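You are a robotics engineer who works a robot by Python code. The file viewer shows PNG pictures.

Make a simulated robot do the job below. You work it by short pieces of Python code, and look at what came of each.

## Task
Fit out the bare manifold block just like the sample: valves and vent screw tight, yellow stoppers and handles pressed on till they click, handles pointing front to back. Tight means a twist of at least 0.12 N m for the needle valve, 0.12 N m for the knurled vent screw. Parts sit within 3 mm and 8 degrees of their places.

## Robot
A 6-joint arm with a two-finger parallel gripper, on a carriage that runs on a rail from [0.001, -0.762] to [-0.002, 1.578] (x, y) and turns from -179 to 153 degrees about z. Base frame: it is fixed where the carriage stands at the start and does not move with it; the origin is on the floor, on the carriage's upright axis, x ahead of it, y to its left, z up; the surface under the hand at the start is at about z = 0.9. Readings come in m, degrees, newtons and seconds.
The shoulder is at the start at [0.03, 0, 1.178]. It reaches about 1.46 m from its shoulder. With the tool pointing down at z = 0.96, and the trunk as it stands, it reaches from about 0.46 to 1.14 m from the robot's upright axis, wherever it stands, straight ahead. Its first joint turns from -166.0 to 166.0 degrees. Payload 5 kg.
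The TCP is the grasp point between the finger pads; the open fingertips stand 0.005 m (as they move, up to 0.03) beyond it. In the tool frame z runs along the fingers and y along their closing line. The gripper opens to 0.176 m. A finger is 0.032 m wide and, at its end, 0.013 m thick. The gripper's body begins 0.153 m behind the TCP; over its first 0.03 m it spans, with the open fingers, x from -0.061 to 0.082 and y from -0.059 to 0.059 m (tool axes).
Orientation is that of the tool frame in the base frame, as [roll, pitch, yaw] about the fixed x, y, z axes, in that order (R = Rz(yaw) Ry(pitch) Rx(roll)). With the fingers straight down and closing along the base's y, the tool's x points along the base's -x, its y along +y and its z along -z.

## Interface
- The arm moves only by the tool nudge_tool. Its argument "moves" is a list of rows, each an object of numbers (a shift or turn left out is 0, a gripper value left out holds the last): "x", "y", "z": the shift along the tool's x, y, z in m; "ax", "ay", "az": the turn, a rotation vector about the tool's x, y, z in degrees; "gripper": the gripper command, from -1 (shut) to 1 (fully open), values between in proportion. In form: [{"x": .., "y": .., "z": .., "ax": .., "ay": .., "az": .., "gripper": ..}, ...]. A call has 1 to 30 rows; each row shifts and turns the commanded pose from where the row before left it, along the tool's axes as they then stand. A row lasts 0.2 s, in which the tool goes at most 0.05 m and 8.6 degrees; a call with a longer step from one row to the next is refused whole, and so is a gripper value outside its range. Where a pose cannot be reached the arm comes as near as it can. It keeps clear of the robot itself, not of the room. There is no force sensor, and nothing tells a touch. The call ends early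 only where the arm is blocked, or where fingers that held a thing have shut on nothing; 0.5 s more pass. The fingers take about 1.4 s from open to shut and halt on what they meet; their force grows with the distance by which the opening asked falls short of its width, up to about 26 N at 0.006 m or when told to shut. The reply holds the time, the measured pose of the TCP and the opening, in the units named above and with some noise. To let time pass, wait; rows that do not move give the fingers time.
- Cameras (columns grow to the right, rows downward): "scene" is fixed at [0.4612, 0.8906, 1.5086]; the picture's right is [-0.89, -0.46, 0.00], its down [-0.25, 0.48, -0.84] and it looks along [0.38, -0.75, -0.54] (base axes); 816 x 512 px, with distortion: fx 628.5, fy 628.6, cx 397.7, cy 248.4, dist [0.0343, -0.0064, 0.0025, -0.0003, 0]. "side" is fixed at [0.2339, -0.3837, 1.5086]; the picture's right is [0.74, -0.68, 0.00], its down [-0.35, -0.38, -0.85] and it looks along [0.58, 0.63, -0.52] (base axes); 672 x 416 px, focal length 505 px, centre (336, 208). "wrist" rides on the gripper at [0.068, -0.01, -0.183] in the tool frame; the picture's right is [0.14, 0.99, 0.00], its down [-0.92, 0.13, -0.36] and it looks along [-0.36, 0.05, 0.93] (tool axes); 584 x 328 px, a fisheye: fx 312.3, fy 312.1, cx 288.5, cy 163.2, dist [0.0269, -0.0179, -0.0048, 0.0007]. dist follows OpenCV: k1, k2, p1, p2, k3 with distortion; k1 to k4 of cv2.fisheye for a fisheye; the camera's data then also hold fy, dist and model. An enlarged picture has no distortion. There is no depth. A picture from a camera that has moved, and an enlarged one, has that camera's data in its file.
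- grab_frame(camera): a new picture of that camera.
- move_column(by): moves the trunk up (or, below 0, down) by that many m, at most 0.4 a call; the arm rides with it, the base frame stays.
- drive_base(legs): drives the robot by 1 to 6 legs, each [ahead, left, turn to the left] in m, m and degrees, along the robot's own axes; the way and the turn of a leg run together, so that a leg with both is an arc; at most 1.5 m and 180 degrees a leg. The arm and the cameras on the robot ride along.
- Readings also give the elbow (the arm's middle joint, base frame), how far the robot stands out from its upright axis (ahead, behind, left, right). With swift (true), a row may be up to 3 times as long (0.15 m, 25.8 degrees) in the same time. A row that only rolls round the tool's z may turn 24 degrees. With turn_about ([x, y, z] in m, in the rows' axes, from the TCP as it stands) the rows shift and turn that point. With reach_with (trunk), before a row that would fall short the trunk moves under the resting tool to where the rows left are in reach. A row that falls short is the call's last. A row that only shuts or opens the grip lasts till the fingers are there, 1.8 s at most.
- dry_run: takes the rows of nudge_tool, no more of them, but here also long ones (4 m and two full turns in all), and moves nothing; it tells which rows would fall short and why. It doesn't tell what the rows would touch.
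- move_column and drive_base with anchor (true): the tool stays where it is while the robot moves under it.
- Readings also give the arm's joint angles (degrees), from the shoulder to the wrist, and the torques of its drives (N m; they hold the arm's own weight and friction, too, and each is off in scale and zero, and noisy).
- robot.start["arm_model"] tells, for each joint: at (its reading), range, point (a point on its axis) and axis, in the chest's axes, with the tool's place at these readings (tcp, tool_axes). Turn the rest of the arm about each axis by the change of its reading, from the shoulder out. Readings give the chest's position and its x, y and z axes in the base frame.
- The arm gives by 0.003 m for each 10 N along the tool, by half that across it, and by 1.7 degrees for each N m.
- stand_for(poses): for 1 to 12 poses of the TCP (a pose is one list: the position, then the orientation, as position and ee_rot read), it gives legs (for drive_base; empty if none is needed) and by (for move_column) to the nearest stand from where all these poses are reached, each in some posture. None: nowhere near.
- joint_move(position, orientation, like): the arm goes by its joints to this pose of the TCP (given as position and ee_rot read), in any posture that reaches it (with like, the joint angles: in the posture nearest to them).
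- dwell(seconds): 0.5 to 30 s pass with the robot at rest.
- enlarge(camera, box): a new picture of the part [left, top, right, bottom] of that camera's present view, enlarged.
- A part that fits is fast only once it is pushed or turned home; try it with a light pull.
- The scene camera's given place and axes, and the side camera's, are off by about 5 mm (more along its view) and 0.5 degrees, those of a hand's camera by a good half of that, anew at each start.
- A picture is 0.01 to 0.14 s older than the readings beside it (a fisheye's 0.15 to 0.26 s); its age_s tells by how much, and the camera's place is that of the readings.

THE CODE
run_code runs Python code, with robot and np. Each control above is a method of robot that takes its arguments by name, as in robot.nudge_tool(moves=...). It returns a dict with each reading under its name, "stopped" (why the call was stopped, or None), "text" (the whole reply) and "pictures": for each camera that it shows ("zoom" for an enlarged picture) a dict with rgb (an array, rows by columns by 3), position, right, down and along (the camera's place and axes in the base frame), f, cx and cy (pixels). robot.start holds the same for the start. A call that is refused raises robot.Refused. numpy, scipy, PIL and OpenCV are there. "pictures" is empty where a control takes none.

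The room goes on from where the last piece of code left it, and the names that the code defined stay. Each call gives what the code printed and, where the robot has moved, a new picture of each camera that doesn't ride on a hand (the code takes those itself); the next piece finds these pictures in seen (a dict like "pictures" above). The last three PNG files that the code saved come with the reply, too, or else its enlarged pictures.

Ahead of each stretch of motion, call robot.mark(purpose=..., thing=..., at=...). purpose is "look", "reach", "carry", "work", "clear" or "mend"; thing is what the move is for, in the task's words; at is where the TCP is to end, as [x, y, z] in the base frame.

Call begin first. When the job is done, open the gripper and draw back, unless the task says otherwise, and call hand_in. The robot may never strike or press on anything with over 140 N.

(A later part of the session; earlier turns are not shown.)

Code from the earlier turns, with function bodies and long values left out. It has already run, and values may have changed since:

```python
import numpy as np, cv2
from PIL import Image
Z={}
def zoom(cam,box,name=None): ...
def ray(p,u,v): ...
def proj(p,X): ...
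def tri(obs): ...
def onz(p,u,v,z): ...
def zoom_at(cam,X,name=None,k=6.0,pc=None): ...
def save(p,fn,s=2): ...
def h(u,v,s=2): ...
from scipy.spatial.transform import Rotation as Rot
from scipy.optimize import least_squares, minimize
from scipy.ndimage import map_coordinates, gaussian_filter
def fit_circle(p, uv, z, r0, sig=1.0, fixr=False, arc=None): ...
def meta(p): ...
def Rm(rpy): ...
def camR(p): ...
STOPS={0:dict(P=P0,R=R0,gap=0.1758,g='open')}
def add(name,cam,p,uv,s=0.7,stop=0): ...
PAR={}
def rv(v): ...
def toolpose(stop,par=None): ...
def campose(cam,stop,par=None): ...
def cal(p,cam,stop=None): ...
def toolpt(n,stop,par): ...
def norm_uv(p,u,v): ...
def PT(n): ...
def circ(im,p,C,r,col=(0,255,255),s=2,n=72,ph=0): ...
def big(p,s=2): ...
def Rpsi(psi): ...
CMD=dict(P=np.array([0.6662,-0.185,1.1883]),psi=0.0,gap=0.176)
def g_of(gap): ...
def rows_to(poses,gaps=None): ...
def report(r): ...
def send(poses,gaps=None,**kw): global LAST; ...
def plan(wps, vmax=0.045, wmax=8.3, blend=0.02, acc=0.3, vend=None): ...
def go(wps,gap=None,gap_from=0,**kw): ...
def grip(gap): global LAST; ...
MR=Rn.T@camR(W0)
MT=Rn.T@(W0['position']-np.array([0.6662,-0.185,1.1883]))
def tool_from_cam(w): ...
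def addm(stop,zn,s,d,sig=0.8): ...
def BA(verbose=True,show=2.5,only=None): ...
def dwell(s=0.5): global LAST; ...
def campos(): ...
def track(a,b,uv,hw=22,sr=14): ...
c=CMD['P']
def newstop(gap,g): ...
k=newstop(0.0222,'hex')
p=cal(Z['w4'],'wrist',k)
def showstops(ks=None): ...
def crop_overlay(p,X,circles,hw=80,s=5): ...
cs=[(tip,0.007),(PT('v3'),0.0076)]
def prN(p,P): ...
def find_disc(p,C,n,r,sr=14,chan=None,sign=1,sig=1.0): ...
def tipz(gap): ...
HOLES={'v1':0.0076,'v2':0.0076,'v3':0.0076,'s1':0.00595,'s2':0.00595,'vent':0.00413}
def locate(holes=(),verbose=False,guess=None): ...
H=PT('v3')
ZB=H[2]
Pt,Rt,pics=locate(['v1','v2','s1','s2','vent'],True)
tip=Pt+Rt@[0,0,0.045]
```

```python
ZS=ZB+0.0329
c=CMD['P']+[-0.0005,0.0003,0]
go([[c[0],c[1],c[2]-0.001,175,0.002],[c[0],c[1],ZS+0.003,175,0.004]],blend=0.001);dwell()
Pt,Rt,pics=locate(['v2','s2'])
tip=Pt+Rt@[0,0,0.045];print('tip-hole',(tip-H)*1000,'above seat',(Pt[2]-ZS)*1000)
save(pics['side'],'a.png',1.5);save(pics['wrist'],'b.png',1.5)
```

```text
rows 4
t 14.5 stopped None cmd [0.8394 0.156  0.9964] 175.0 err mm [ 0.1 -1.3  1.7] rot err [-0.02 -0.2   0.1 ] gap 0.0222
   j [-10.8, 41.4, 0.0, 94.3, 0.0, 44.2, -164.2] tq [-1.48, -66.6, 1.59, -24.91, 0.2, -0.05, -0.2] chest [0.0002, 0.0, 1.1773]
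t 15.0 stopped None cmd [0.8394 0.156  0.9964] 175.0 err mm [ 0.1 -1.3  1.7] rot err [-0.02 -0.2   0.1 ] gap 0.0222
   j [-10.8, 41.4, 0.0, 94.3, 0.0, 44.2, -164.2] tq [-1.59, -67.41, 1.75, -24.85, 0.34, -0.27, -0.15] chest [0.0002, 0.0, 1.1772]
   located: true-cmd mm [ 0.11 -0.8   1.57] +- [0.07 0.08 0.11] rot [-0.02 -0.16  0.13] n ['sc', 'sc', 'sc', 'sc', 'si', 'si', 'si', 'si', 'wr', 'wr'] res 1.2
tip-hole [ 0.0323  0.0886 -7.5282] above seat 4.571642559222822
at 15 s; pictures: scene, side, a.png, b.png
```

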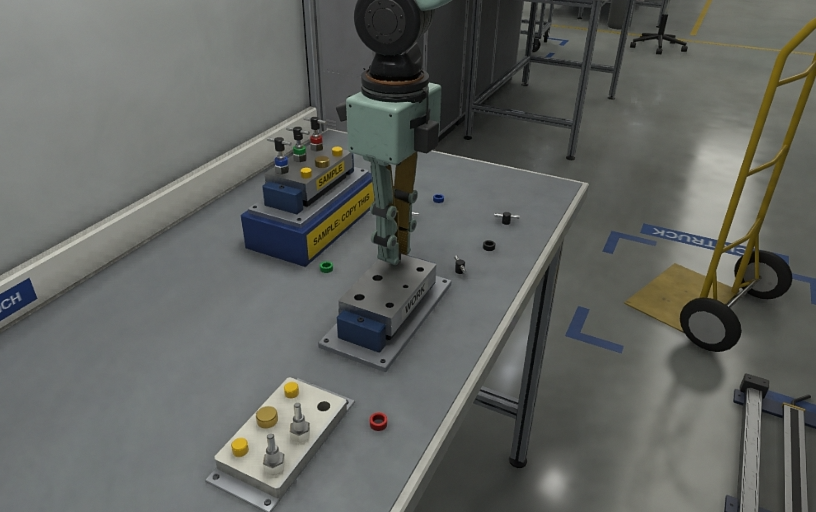

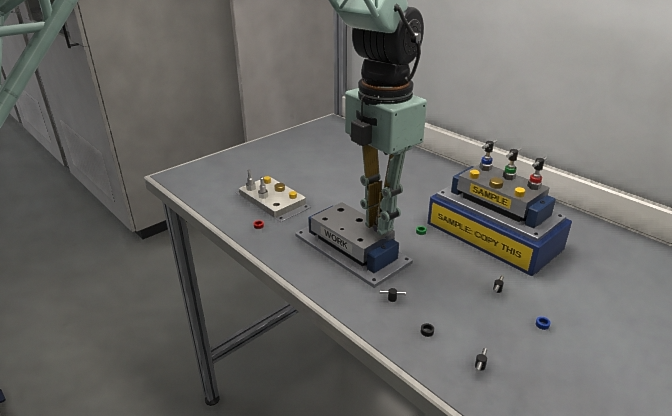

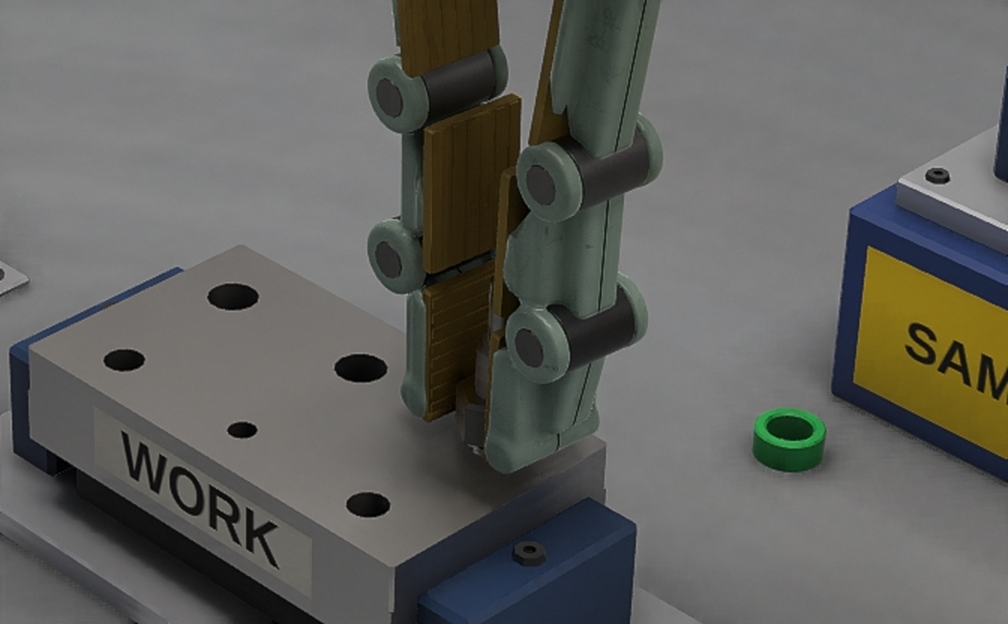

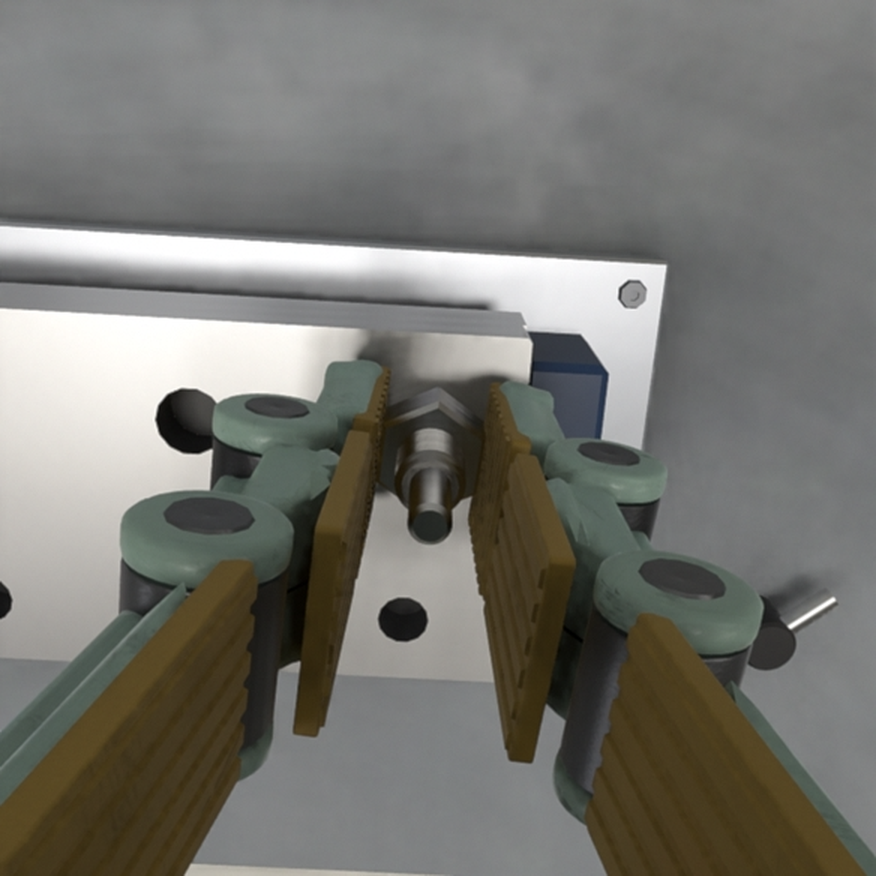

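```python
def roll(psi,rate=20,gap=None):
    c=CMD['P'];ps=plan([[c[0],c[1],c[2],psi]],wmax=rate,acc=0.5)
    return send(ps,None if gap is None else [gap]*len(ps))
robot.mark(purpose='work',thing='needle valve',at=[float(H[0]),float(H[1]),float(ZS)])
roll(25);dwell()
Pt,Rt,pics=locate(['v2','s2','vent','v1','s1'])
tip=Pt+Rt@[0,0,0.045];print('tip-hole',(tip-H)*1000,'above seat',(Pt[2]-ZS)*1000)
save(pics['side'],'a.png',1.5);save(pics['wrist'],'b.png',1.5)
```

```text
t 17.5 stopped None cmd [0.8394 0.156  0.9964] 25.0 err mm [-0.1 -1.   2.5] rot err [-0.18  0.14 -0.1 ] gap 0.0222
   j [-10.9, 41.5, 0.0, 94.1, -0.2, 44.5, -13.9] tq [-2.65, -67.22, 2.05, -23.63, 0.7, -0.02, -0.14] chest [0.0002, -0.0001, 1.1772]
t 18.0 stopped None cmd [0.8394 0.156  0.9964] 25.0 err mm [-0.1 -1.   2.5] rot err [-0.18  0.14 -0.1 ] gap 0.0222
   j [-10.9, 41.5, 0.0, 94.1, -0.2, 44.5, -13.9] tq [-2.89, -66.95, 1.95, -23.83, 0.75, -0.09, -0.09] chest [0.0002, -0.0001, 1.1772]
   located: true-cmd mm [ 0.37 -0.44  0.51] +- [0.11 0.14 0.19] rot [-0.18  0.1  -0.07] n ['si', 'si', 'si', 'si', 'wr', 'wr', 'wr'] res 0.8
tip-hole [ 0.0924  0.3162 -8.5852] above seat 3.514513481294723
at 18 s; pictures: scene, side, a.png, b.png
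```

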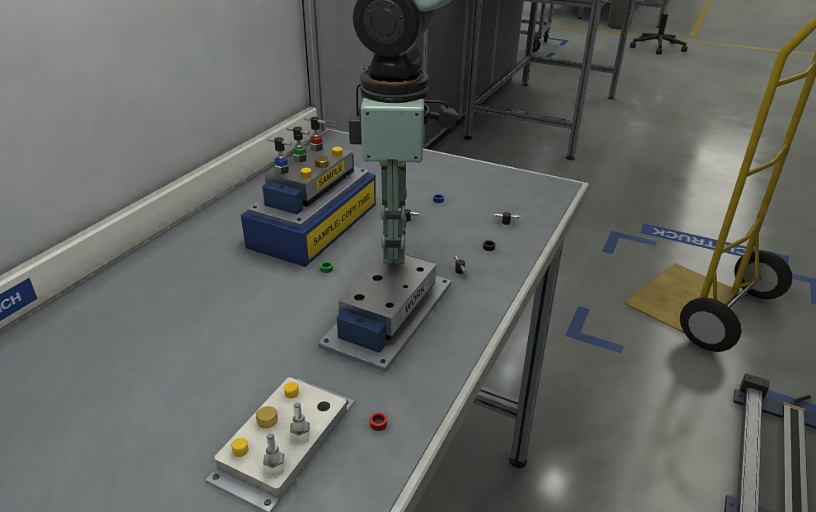

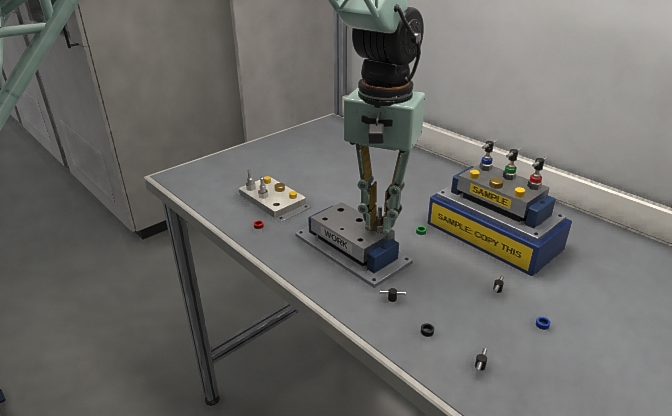

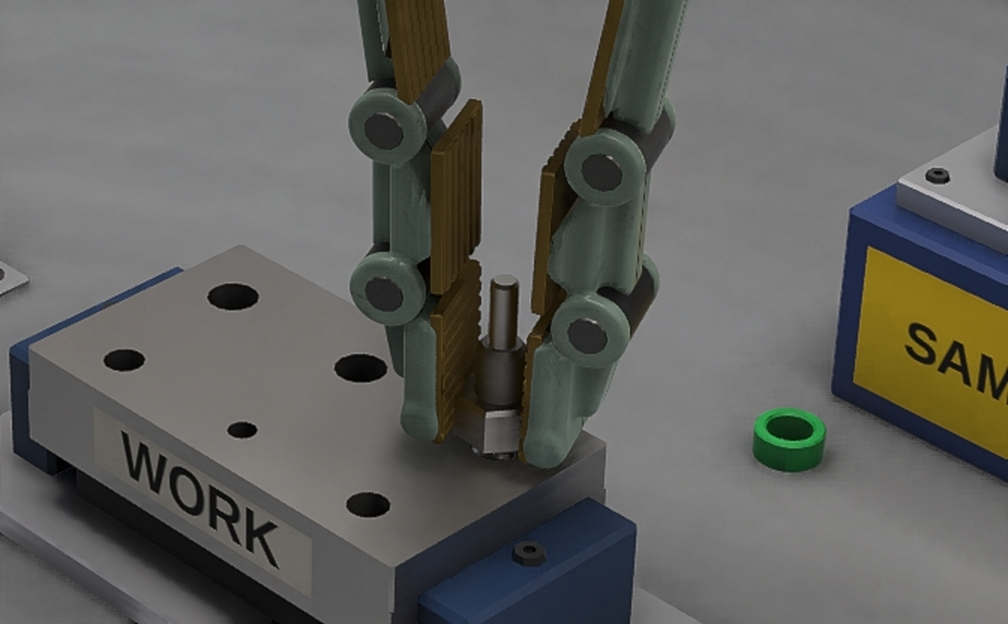

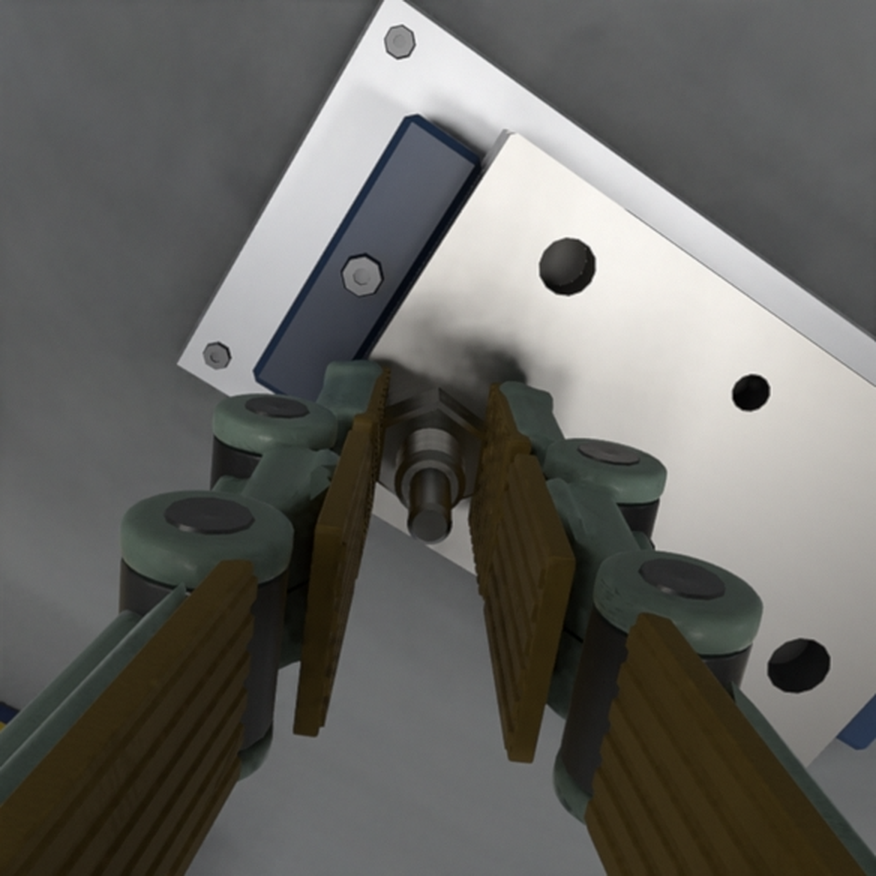

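```python
def roll(psi,rate=22,gap=None,d0=(0,0,0),d1=(0,0,0)):
    c=CMD['P'];ps=plan([[c[0],c[1],c[2],psi]],wmax=rate,acc=0.5)
    for q in ps: q[:3]=c+d0
    ps[-1][:3]+=d1
    return send(ps,None if gap is None else [gap]*len(ps))
roll(-155,d0=(0,-0.0004,-0.001),d1=(0,0,-0.0004));dwell()
Pt,Rt,pics=locate(['v2','s2','vent','v1','s1'])
tip=Pt+Rt@[0,0,0.045];print('tip-hole',(tip-H)*1000,'above seat',(Pt[2]-ZS)*1000)
save(pics['side'],'a.png',1.5);save(pics['wrist'],'b.png',1.5)
```

```text
t 20.8 stopped None cmd [0.8394 0.1556 0.995 ] -155.0 err mm [ 0.3 -0.7  1.4] rot err [ 0.04 -0.09 -0.3 ] gap 0.0222
   j [-10.8, 41.4, 0.0, 94.4, 0.0, 44.0, 166.0] tq [-2.56, -66.31, 1.88, -22.71, 0.69, 0.5, -0.19] chest [0.0003, 0.0, 1.1772]
t 21.3 stopped None cmd [0.8394 0.1556 0.995 ] -155.0 err mm [ 0.3 -0.7  1.4] rot err [ 0.04 -0.09 -0.3 ] gap 0.0222
   j [-10.8, 41.4, 0.0, 94.4, 0.0, 44.0, 166.0] tq [-2.59, -66.84, 1.7, -22.75, 0.61, 0.4, -0.15] chest [0.0003, 0.0, 1.1772]
   located: true-cmd mm [-0.01 -0.5   1.46] +- [0.11 0.11 0.18] rot [-0.01 -0.12 -0.24] n ['si', 'si', 'si', 'si', 'wr', 'wr'] res 0.7
tip-hole [-0.1188 -0.0056 -9.041 ] above seat 3.058915954464614
at 21 s; pictures: scene, side, a.png, b.png
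```

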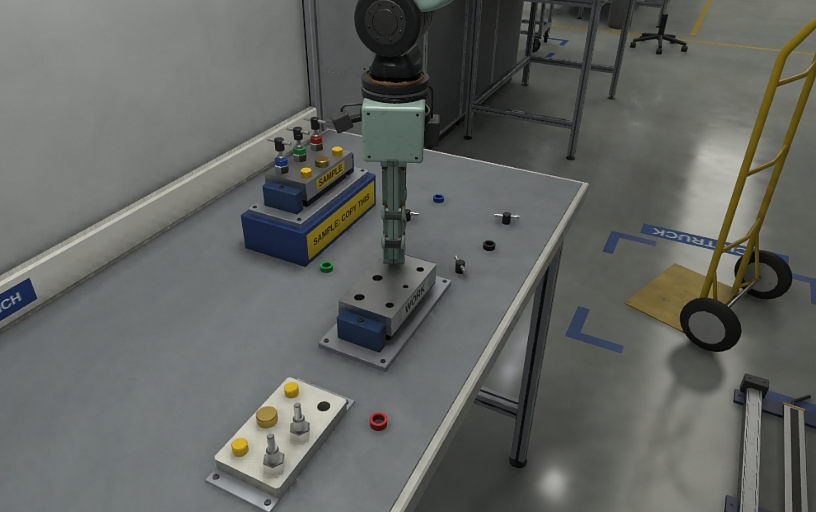

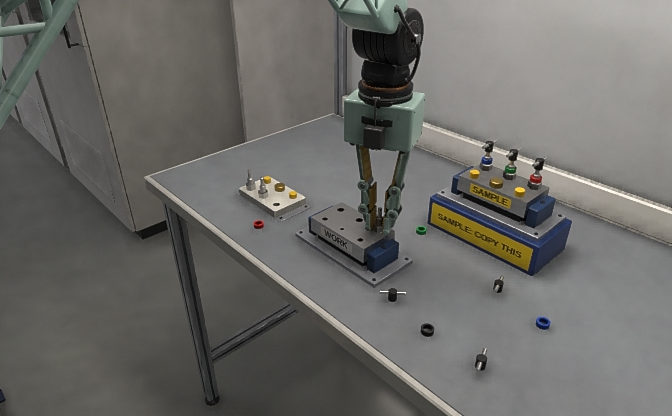

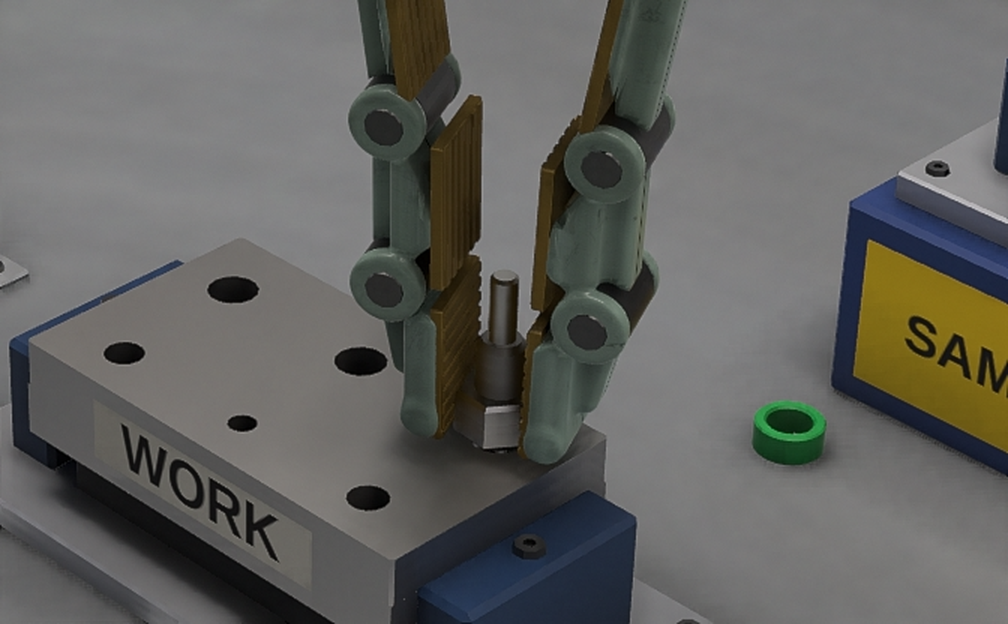

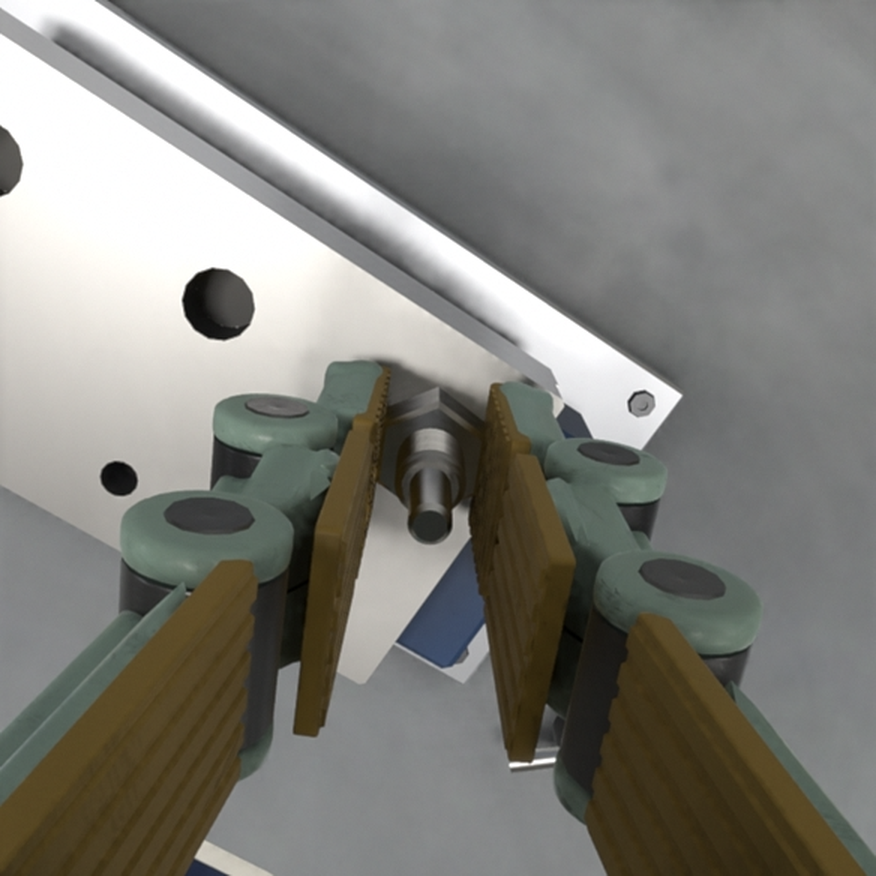

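```python
def stemtop(X0,cams=('scene','side'),zoomk=6):
    # height of a valve's stem top on a known axis, from the chamfer-bounded top face
    out={}
    for cam in cams:
        p=cal(zoom_at(cam,X0-[0,0,0.015],k=zoomk),cam);out[cam]=p
    return out
grip(0.031);roll(145,d0=(0,0,0.001));grip(0.0)
roll(-155,d0=(0,0,-0.0008),d1=(0,0,-0.0005));dwell()
Pt,Rt,pics=locate(['v2','s2','vent','v1','s1'])
tip=Pt+Rt@[0,0,0.045];print('tip-hole',(tip-H)*1000,'above seat',(Pt[2]-ZS)*1000)
p=cal(zoom_at('side',H+[0,0,0.025]),'side')
Image.fromarray(crop_overlay(p,H+[0,0,0.025],[(H+[0,0,0.05],0.003),(H,0.0127)],90,6)).save('a.png');save(pics['wrist'],'b.png',1.5)
```

```text
t 22.1 stopped None cmd [0.8394 0.1556 0.995 ] -155.0 err mm [-0.1  1.3 -0. ] rot err [ 0.08 -0.18  0.1 ] gap 0.0311
   j [-10.8, 41.5, 0.0, 94.5, 0.0, 44.0, 165.9] tq [-1.12, -69.56, 1.77, -25.87, -0.21, -0.14, -0.16] chest [0.0003, 0.0001, 1.1772]
t 26.2 stopped None cmd [0.8394 0.1556 0.996 ] 145.0 err mm [-0.7 -0.2 -0.4] rot err [-0.   0.   0.2] gap 0.0311
   j [-10.8, 41.5, 0.0, 94.3, 0.0, 44.2, -134.3] tq [-0.96, -69.86, 1.89, -25.76, -0.14, -0.13, -0.17] chest [0.0003, 0.0001, 1.1772]
t 26.8 stopped None cmd [0.8394 0.1556 0.996 ] 145.0 err mm [-0.8  0.2 -0.1] rot err [ 0.08 -0.06  0.2 ] gap 0.0221
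   j [-10.8, 41.5, 0.0, 94.4, 0.1, 44.1, -134.3] tq [-0.02, -68.85, 1.34, -24.42, -0.23, 0.29, -0.16] chest [0.0003, 0.0002, 1.1772]
t 30.8 stopped None cmd [0.8394 0.1556 0.9947] -155.0 err mm [ 0.2  0.2 -0.1] rot err [ 0.13 -0.05 -0.1 ] gap 0.0221
   j [-10.8, 41.5, 0.0, 94.4, 0.0, 44.0, 165.9] tq [-2.26, -66.99, 1.9, -22.68, 0.55, 0.35, -0.15] chest [0.0003, 0.0, 1.1773]
t 31.4 stopped None cmd [0.8394 0.1556 0.9947] -155.0 err mm [ 0.2  0.2 -0.1] rot err [ 0.13 -0.05 -0.1 ] gap 0.0221
   j [-10.8, 41.5, 0.0, 94.4, 0.0, 44.0, 165.9] tq [-2.5, -66.89, 1.66, -23.14, 0.46, 0.31, -0.09] chest [0.0003, 0.0, 1.1772]
   located: true-cmd mm [-0.23 -0.64  0.31] +- [0.11 0.11 0.18] rot [ 0.06 -0.08 -0.1 ] n ['si', 'si', 'si', 'si', 'wr', 'wr'] res 0.5
tip-hole [ -0.3647  -0.0899 -10.4898] above seat 1.6101177336292904
at 31 s; pictures: scene, side, a.png, b.png
```

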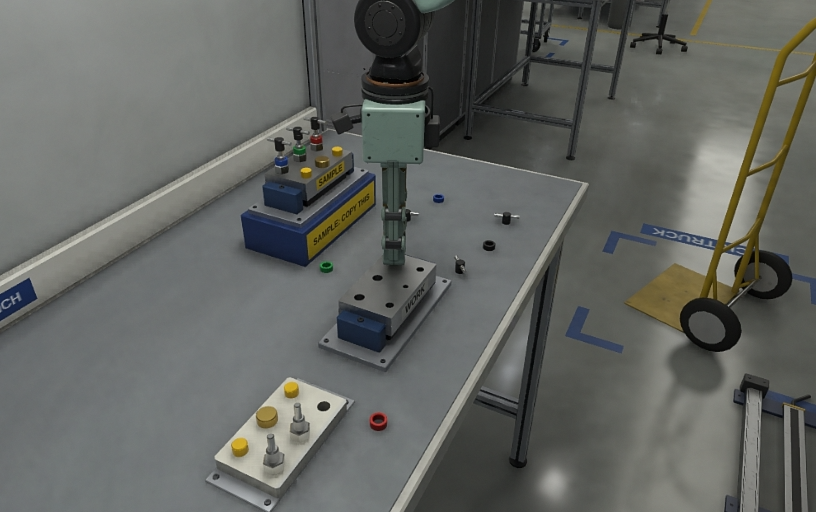

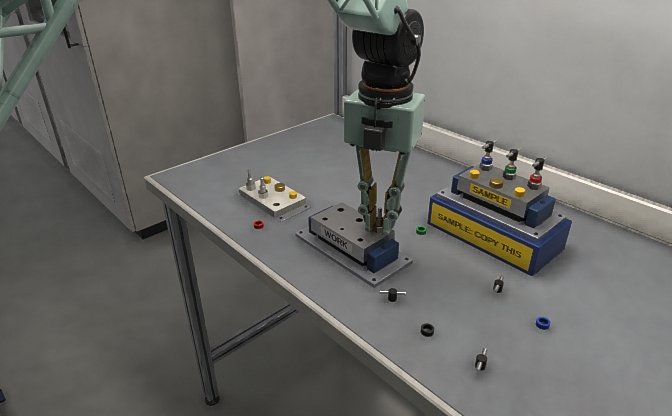

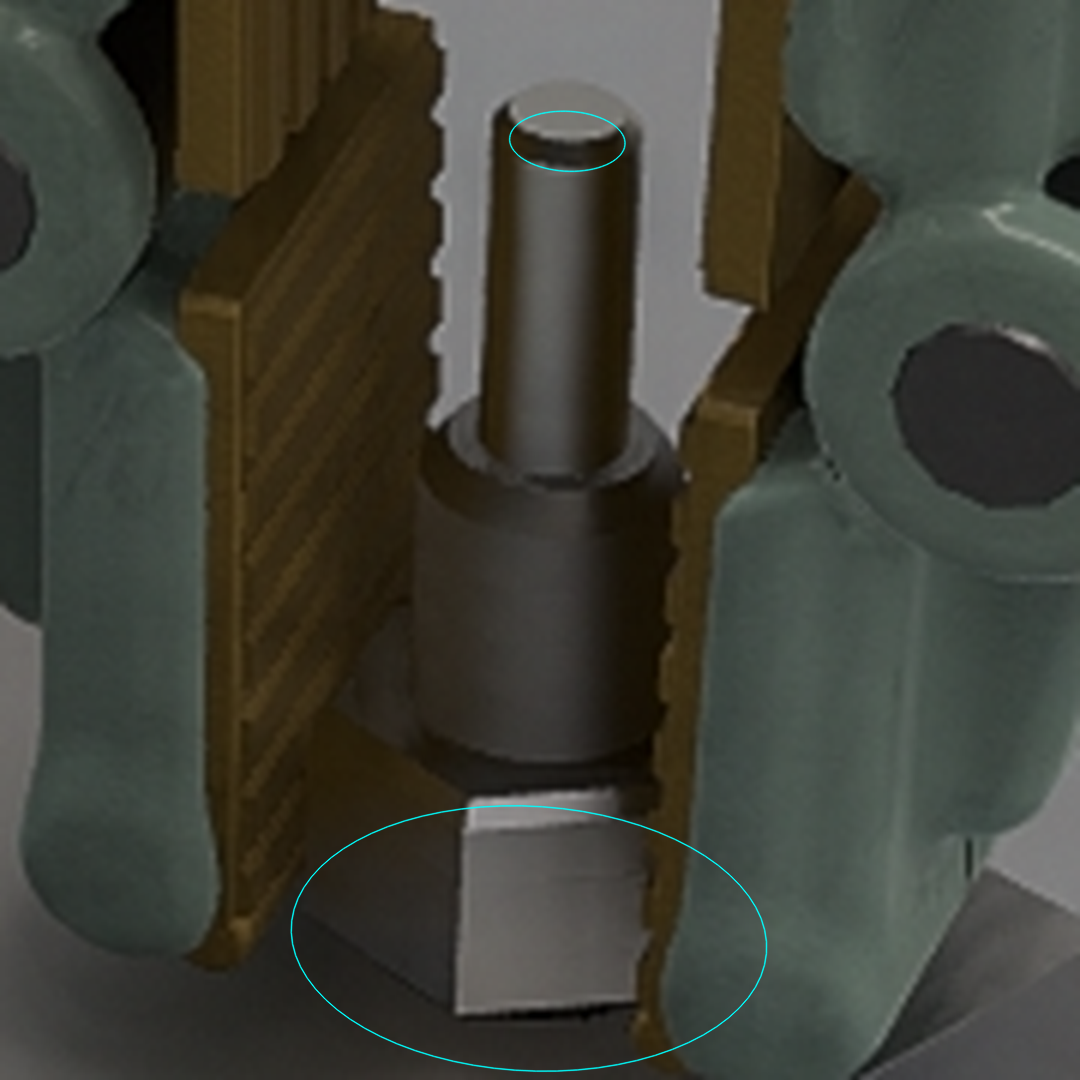

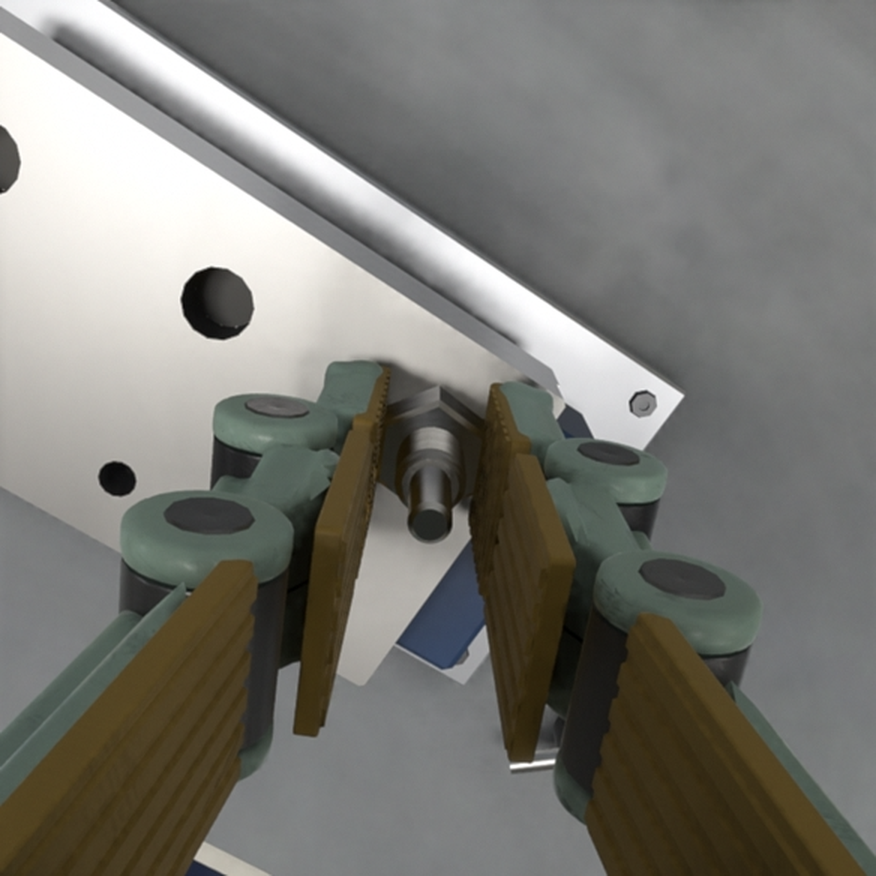

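```python
def valve_h(H,cam='side',guess=0.001,show=None):
    p=cal(zoom_at(cam,H+[0,0,0.025]),cam)
    uv=proj(p,H+[0,0,0.05+guess]);best=None
    C,rr,px=fit_circle(p,uv,H[2]+0.05+guess,0.003,sig=0.7,fixr=True)
    zs=np.linspace(-0.002,0.006,161);e=[np.linalg.norm(proj(p,H+[0,0,0.05+z])-px) for z in zs];z=zs[np.argmin(e)]
    print('   stem top above seated height mm',round(z*1000,2),'side err px',round(min(e),2))
    if show: Image.fromarray(crop_overlay(p,H+[0,0,0.025],[(H+[0,0,0.05+z],0.003)],90,5)).save(show)
    return z
valve_h(H,guess=0.0019)
grip(0.031);roll(145,d0=(0,0,0.0003));grip(0.0)
roll(-155,d0=(0,0,-0.0007),d1=(0,0,-0.0005));dwell()
Pt,Rt,pics=locate(['v2','s2','vent','v1','s1'])
valve_h(H,guess=0.0007,show='a.png');save(pics['wrist'],'b.png',1.5)
```

```text
stem top above seated height mm 1.8 side err px 0.02
t 31.9 stopped None cmd [0.8394 0.1556 0.9947] -155.0 err mm [-1.8  0.5 -0.6] rot err [ 0.09  0.04 -0.2 ] gap 0.0313
   j [-10.9, 41.6, 0.0, 94.5, 0.0, 43.9, 166.1] tq [-0.73, -69.23, 2.15, -25.78, -0.09, 0.03, -0.11] chest [0.0003, 0.0001, 1.1772]
t 36.0 stopped None cmd [0.8394 0.1556 0.995 ] 145.0 err mm [-0.3  0.4  1.7] rot err [-0.02  0.14  0.2 ] gap 0.0313
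   j [-10.9, 41.6, 0.0, 94.2, -0.1, 44.4, -134.3] tq [-0.52, -69.16, 1.75, -25.09, -0.15, -0.14, -0.1] chest [0.0003, 0.0001, 1.1772]
t 36.5 stopped None cmd [0.8394 0.1556 0.995 ] 145.0 err mm [-1.  -0.3  0.2] rot err [-0.08  0.06  0.2 ] gap 0.0219
   j [-10.9, 41.7, 0.0, 94.2, -0.1, 44.3, -134.3] tq [-1.61, -70.24, 2.03, -27.7, 0.12, -0.5, -0.03] chest [0.0003, 0.0, 1.1772]
t 40.5 stopped None cmd [0.8394 0.1556 0.9938] -155.0 err mm [-0.2 -0.8 -0.2] rot err [-0.08  0.18 -0.1 ] gap 0.0219
   j [-10.9, 41.7, 0.0, 94.3, -0.1, 44.1, 166.1] tq [-2.61, -69.65, 2.19, -27.33, 0.63, -0.56, -0.25] chest [0.0002, -0.0001, 1.1773]
t 41.0 stopped None cmd [0.8394 0.1556 0.9938] -155.0 err mm [-0.2 -0.8 -0.2] rot err [-0.08  0.18 -0.1 ] gap 0.0219
   j [-10.9, 41.7, 0.0, 94.3, -0.1, 44.1, 166.1] tq [-2.37, -68.71, 1.86, -27.18, 0.69, -0.49, -0.14] chest [0.0003, -0.0001, 1.1772]
   located: true-cmd mm [-0.39 -0.67 -0.54] +- [0.11 0.11 0.18] rot [-0.14  0.15 -0.1 ] n ['si', 'si', 'si', 'si', 'wr', 'wr'] res 0.5
   stem top above seated height mm 0.6 side err px 0.08
at 41 s; pictures: scene, side, a.png, b.png
```

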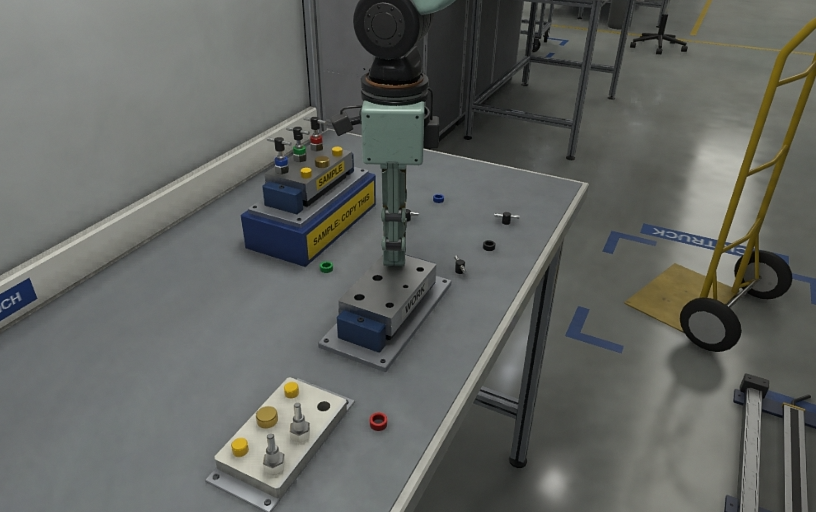

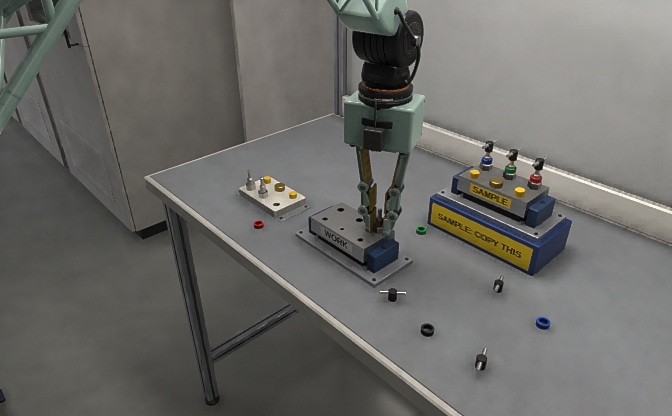

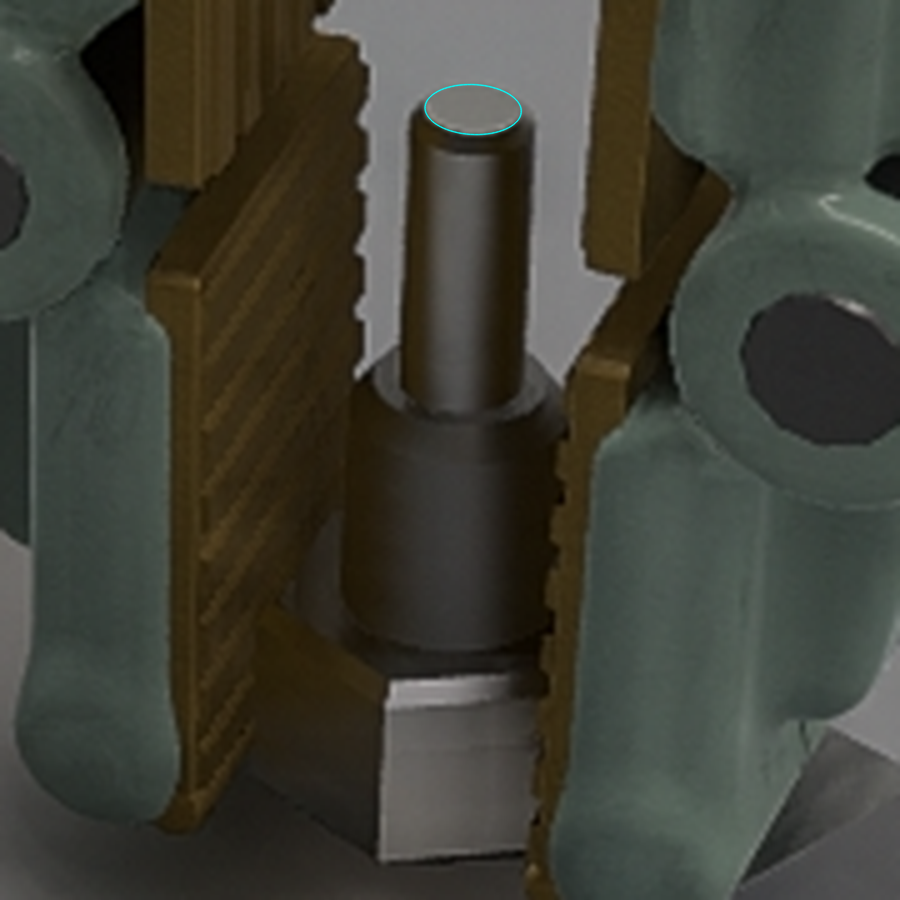

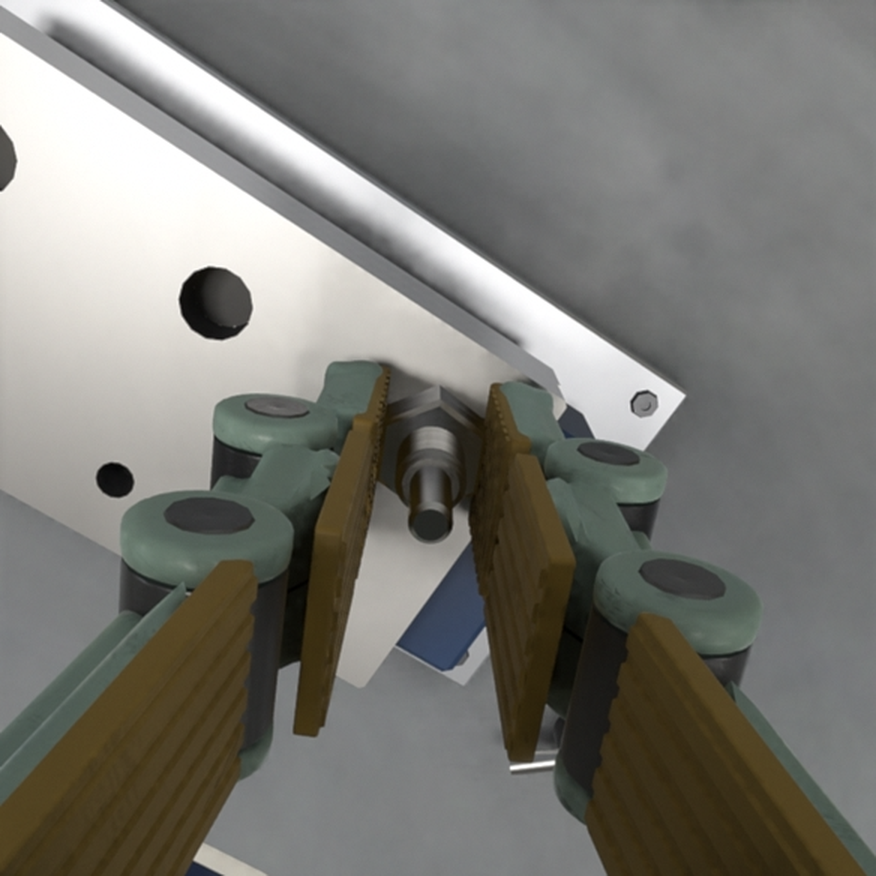

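```python
TQ0=-0.125
def step_turn(step,limit,thr=0.2):
    while CMD['psi']-step>=limit:
        n=int(np.ceil(step/10));c=CMD['P'];p0=CMD['psi']
        r=send([np.r_[c,p0-step*(i+1)/n] for i in range(n)])
        if abs(r['joint torques'][6]-TQ0)>thr or r['finger_gap']>GAP0+0.0005: return True
    return False
grip(0.031);roll(145,d0=(0,0,0.0001));GAP0=grip(0.0)['finger_gap']
print(step_turn(20,-60));dwell()
Pt,Rt,pics=locate(['v2','s2','vent','v1','s1'])
save(pics['side'],'a.png',1.5);save(pics['wrist'],'b.png',1.5)
```

```text
t 41.5 stopped None cmd [0.8394 0.1556 0.9938] -155.0 err mm [ 0.6  0.6 -0.5] rot err [-0.13  0.27 -0.2 ] gap 0.0311
   j [-10.9, 41.8, 0.0, 94.2, -0.1, 44.2, 166.2] tq [-0.79, -68.7, 1.96, -26.04, -0.09, 0.0, -0.14] chest [0.0003, 0.0002, 1.1772]
t 45.6 stopped None cmd [0.8394 0.1556 0.9939] 145.0 err mm [-0.5 -0.8 -0.4] rot err [-0.   0.   0.2] gap 0.0311
   j [-10.9, 41.6, 0.0, 94.4, 0.0, 44.0, -134.4] tq [-0.51, -69.04, 1.69, -25.0, -0.01, -0.2, -0.12] chest [0.0002, 0.0001, 1.1772]
t 46.4 stopped None cmd [0.8394 0.1556 0.9939] 145.0 err mm [-0.6 -1.  -0.5] rot err [-0.   0.   0.2] gap 0.0223
   j [-10.9, 41.6, 0.0, 94.4, 0.0, 44.0, -134.3] tq [-1.12, -69.62, 1.76, -26.71, 0.04, -0.18, -0.07] chest [0.0003, 0.0001, 1.1772]
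t 47.2 stopped None cmd [0.8394 0.1556 0.9939] 125.0 err mm [-0.5 -1.  -0.6] rot err [ 0.  -0.  -0.2] gap 0.0223
   j [-10.8, 41.6, 0.0, 94.4, 0.0, 44.0, -114.0] tq [-0.68, -68.67, 1.84, -26.3, -0.05, 0.05, -0.35] chest [0.0003, 0.0001, 1.1772]
True
t 47.7 stopped None cmd [0.8394 0.1556 0.9939] 125.0 err mm [-0.5 -1.  -0.6] rot err [ 0.  -0.  -0.2] gap 0.0223
   j [-10.8, 41.6, 0.0, 94.4, 0.0, 44.0, -114.1] tq [-0.53, -69.12, 1.55, -25.23, -0.12, -0.09, -0.19] chest [0.0003, 0.0001, 1.1772]
   located: true-cmd mm [ 0.04 -0.42  0.03] +- [0.12 0.14 0.17] rot [-0.02  0.04 -0.13] n ['sc', 'sc', 'sc', 'sc', 'wr', 'wr'] res 0.7
at 48 s; pictures: scene, side, a.png, b.png
```

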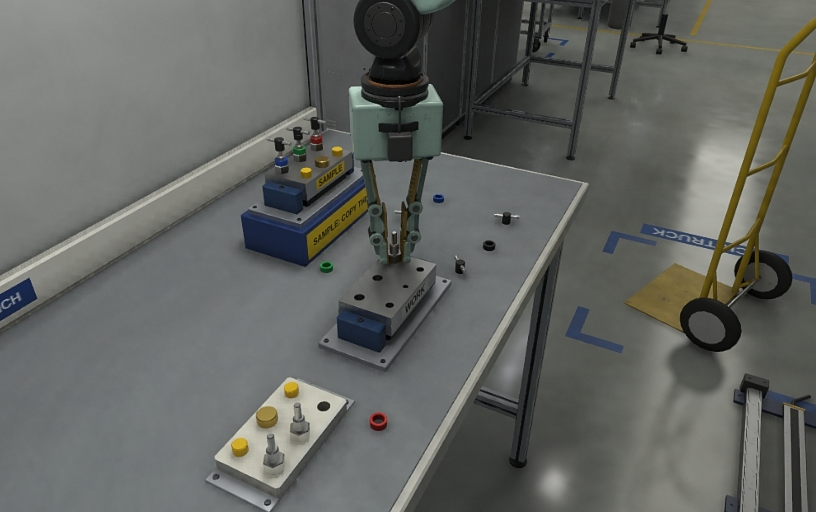

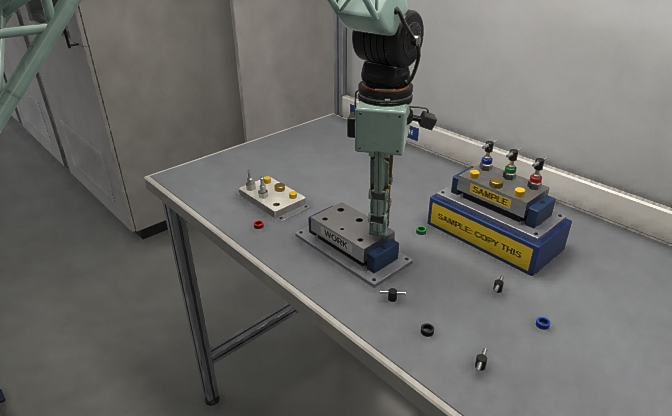

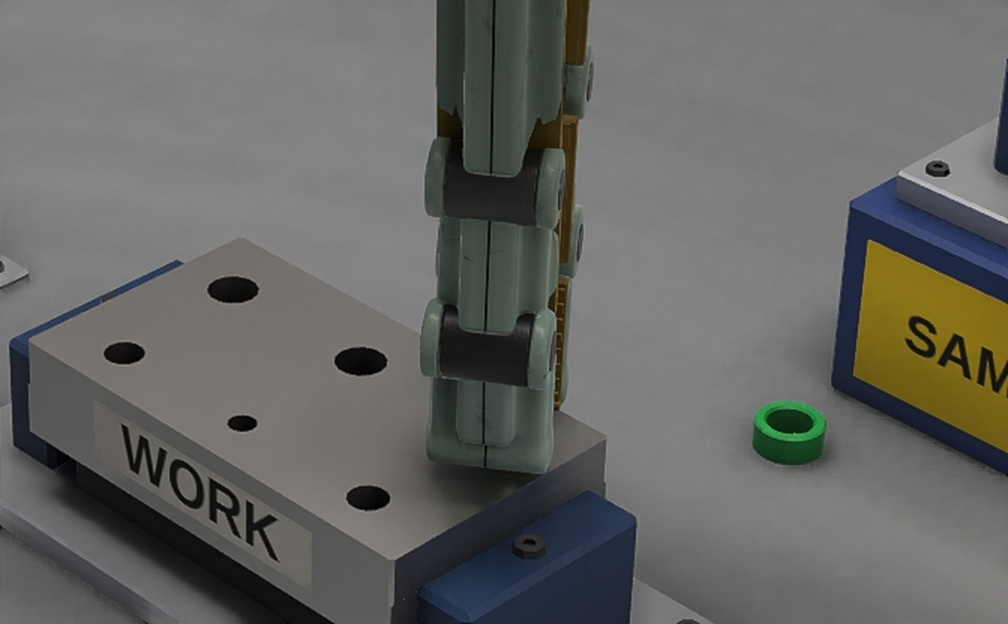

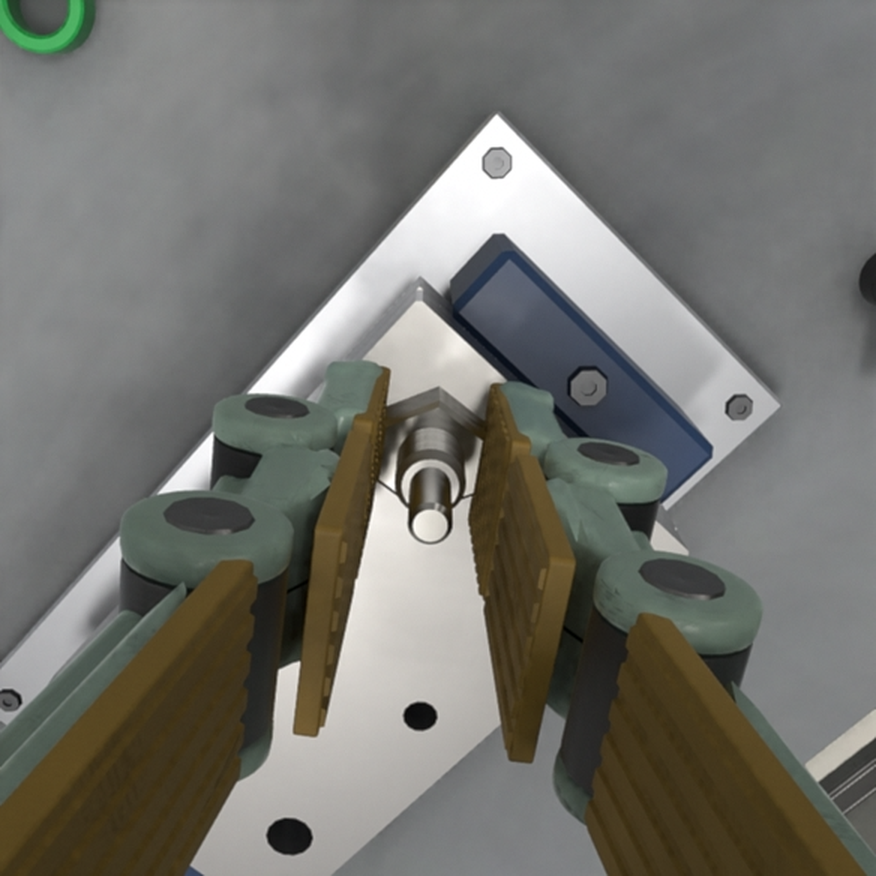

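```python
def step_turn(step,limit,thr=0.22):
    while CMD['psi']-step>=limit:
        n=int(np.ceil(step/10));c=CMD['P'];p0=CMD['psi']
        r=send([np.r_[c,p0-step*(i+1)/n] for i in range(n)])
        if r['joint torques'][6]-TQ0>thr or r['finger_gap']>GAP0+0.0006: return True
    return False
print(step_turn(20,-80));dwell()
Pt,Rt,pics=locate(['v2','s2','vent','v1','s1'])
save(pics['side'],'a.png',1.5);save(pics['wrist'],'b.png',1.5)
```

```text
t 48.4 stopped None cmd [0.8394 0.1556 0.9939] 105.0 err mm [-0.5 -0.9 -0.7] rot err [-0.1  -0.03 -0.2 ] gap 0.0223
   j [-10.9, 41.6, 0.0, 94.4, -0.1, 43.9, -93.9] tq [-2.43, -68.66, 1.73, -24.83, 0.73, 0.49, -0.44] chest [0.0004, 0.0, 1.1772]
t 49.3 stopped None cmd [0.8394 0.1556 0.9939] 85.0 err mm [-0.4 -0.9 -0.8] rot err [-0.2   0.02 -0.2 ] gap 0.0223
   j [-10.9, 41.6, 0.0, 94.4, -0.2, 44.0, -73.9] tq [-1.57, -71.37, 1.65, -26.51, 0.29, -0.02, -0.18] chest [0.0004, 0.0001, 1.1772]
t 50.0 stopped None cmd [0.8394 0.1556 0.9939] 65.0 err mm [-0.3 -0.9 -0.9] rot err [-0.13 -0.05  0.  ] gap 0.0223
   j [-10.9, 41.7, 0.0, 94.3, -0.2, 44.0, -54.0] tq [-1.67, -68.86, 2.05, -26.32, 0.18, 0.04, -0.39] chest [0.0003, 0.0001, 1.1772]
t 51.3 stopped None cmd [0.8394 0.1556 0.9939] 45.0 err mm [-0.2 -1.  -0.9] rot err [-0.    0.14  0.2 ] gap 0.0223
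   j [-10.9, 41.7, 0.0, 94.3, -0.1, 44.1, -34.2] tq [-0.87, -74.65, 1.78, -28.37, -0.25, -0.08, -0.08] chest [0.0005, 0.0001, 1.1772]
t 52.1 stopped None cmd [0.8394 0.1556 0.9939] 25.0 err mm [-0.4 -0.7  0.7] rot err [-0.13  0.05  0.  ] gap 0.0223
   j [-10.9, 41.7, 0.0, 94.3, -0.2, 44.1, -13.9] tq [-1.29, -74.78, 1.78, -29.34, 0.35, 0.07, -0.06] chest [0.0005, 0.0001, 1.1772]
t 53.0 stopped None cmd [0.8394 0.1556 0.9939] 5.0 err mm [-0.4 -0.8  0.6] rot err [-0.11  0.09  0.1 ] gap 0.0223
   j [-10.9, 41.7, 0.0, 94.2, -0.2, 44.1, 5.9] tq [-2.21, -75.04, 2.31, -28.45, 0.45, -0.31, 0.06] chest [0.0005, 0.0001, 1.1772]
t 53.8 stopped None cmd [0.8394 0.1556 0.9939] -15.0 err mm [ 0.3 -0.3 -0.2] rot err [-0.41  0.    0.9 ] gap 0.0234
   j [-11.0, 41.6, 0.0, 94.3, -0.7, 44.1, 25.6] tq [-2.12, -74.1, 1.55, -27.41, 1.0, 0.5, -0.05] chest [0.0006, 0.0001, 1.1772]
True
t 54.3 stopped None cmd [0.8394 0.1556 0.9939] -15.0 err mm [ 0.4 -0.3 -0.2] rot err [-0.39  0.1   0.8 ] gap 0.0234
   j [-11.0, 41.7, 0.0, 94.3, -0.6, 44.2, 25.6] tq [-2.39, -73.48, 1.92, -27.85, 0.85, 0.38, 0.26] chest [0.0006, 0.0, 1.1772]
   located: true-cmd mm [-0.03 -0.14 -0.17] +- [0.07 0.07 0.1 ] rot [-0.34 -0.02  0.81] n ['sc', 'sc', 'sc', 'sc', 'si', 'si', 'si', 'si', 'wr', 'wr', 'wr'] res 0.8
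at 54 s; pictures: scene, side, a.png, b.png
```

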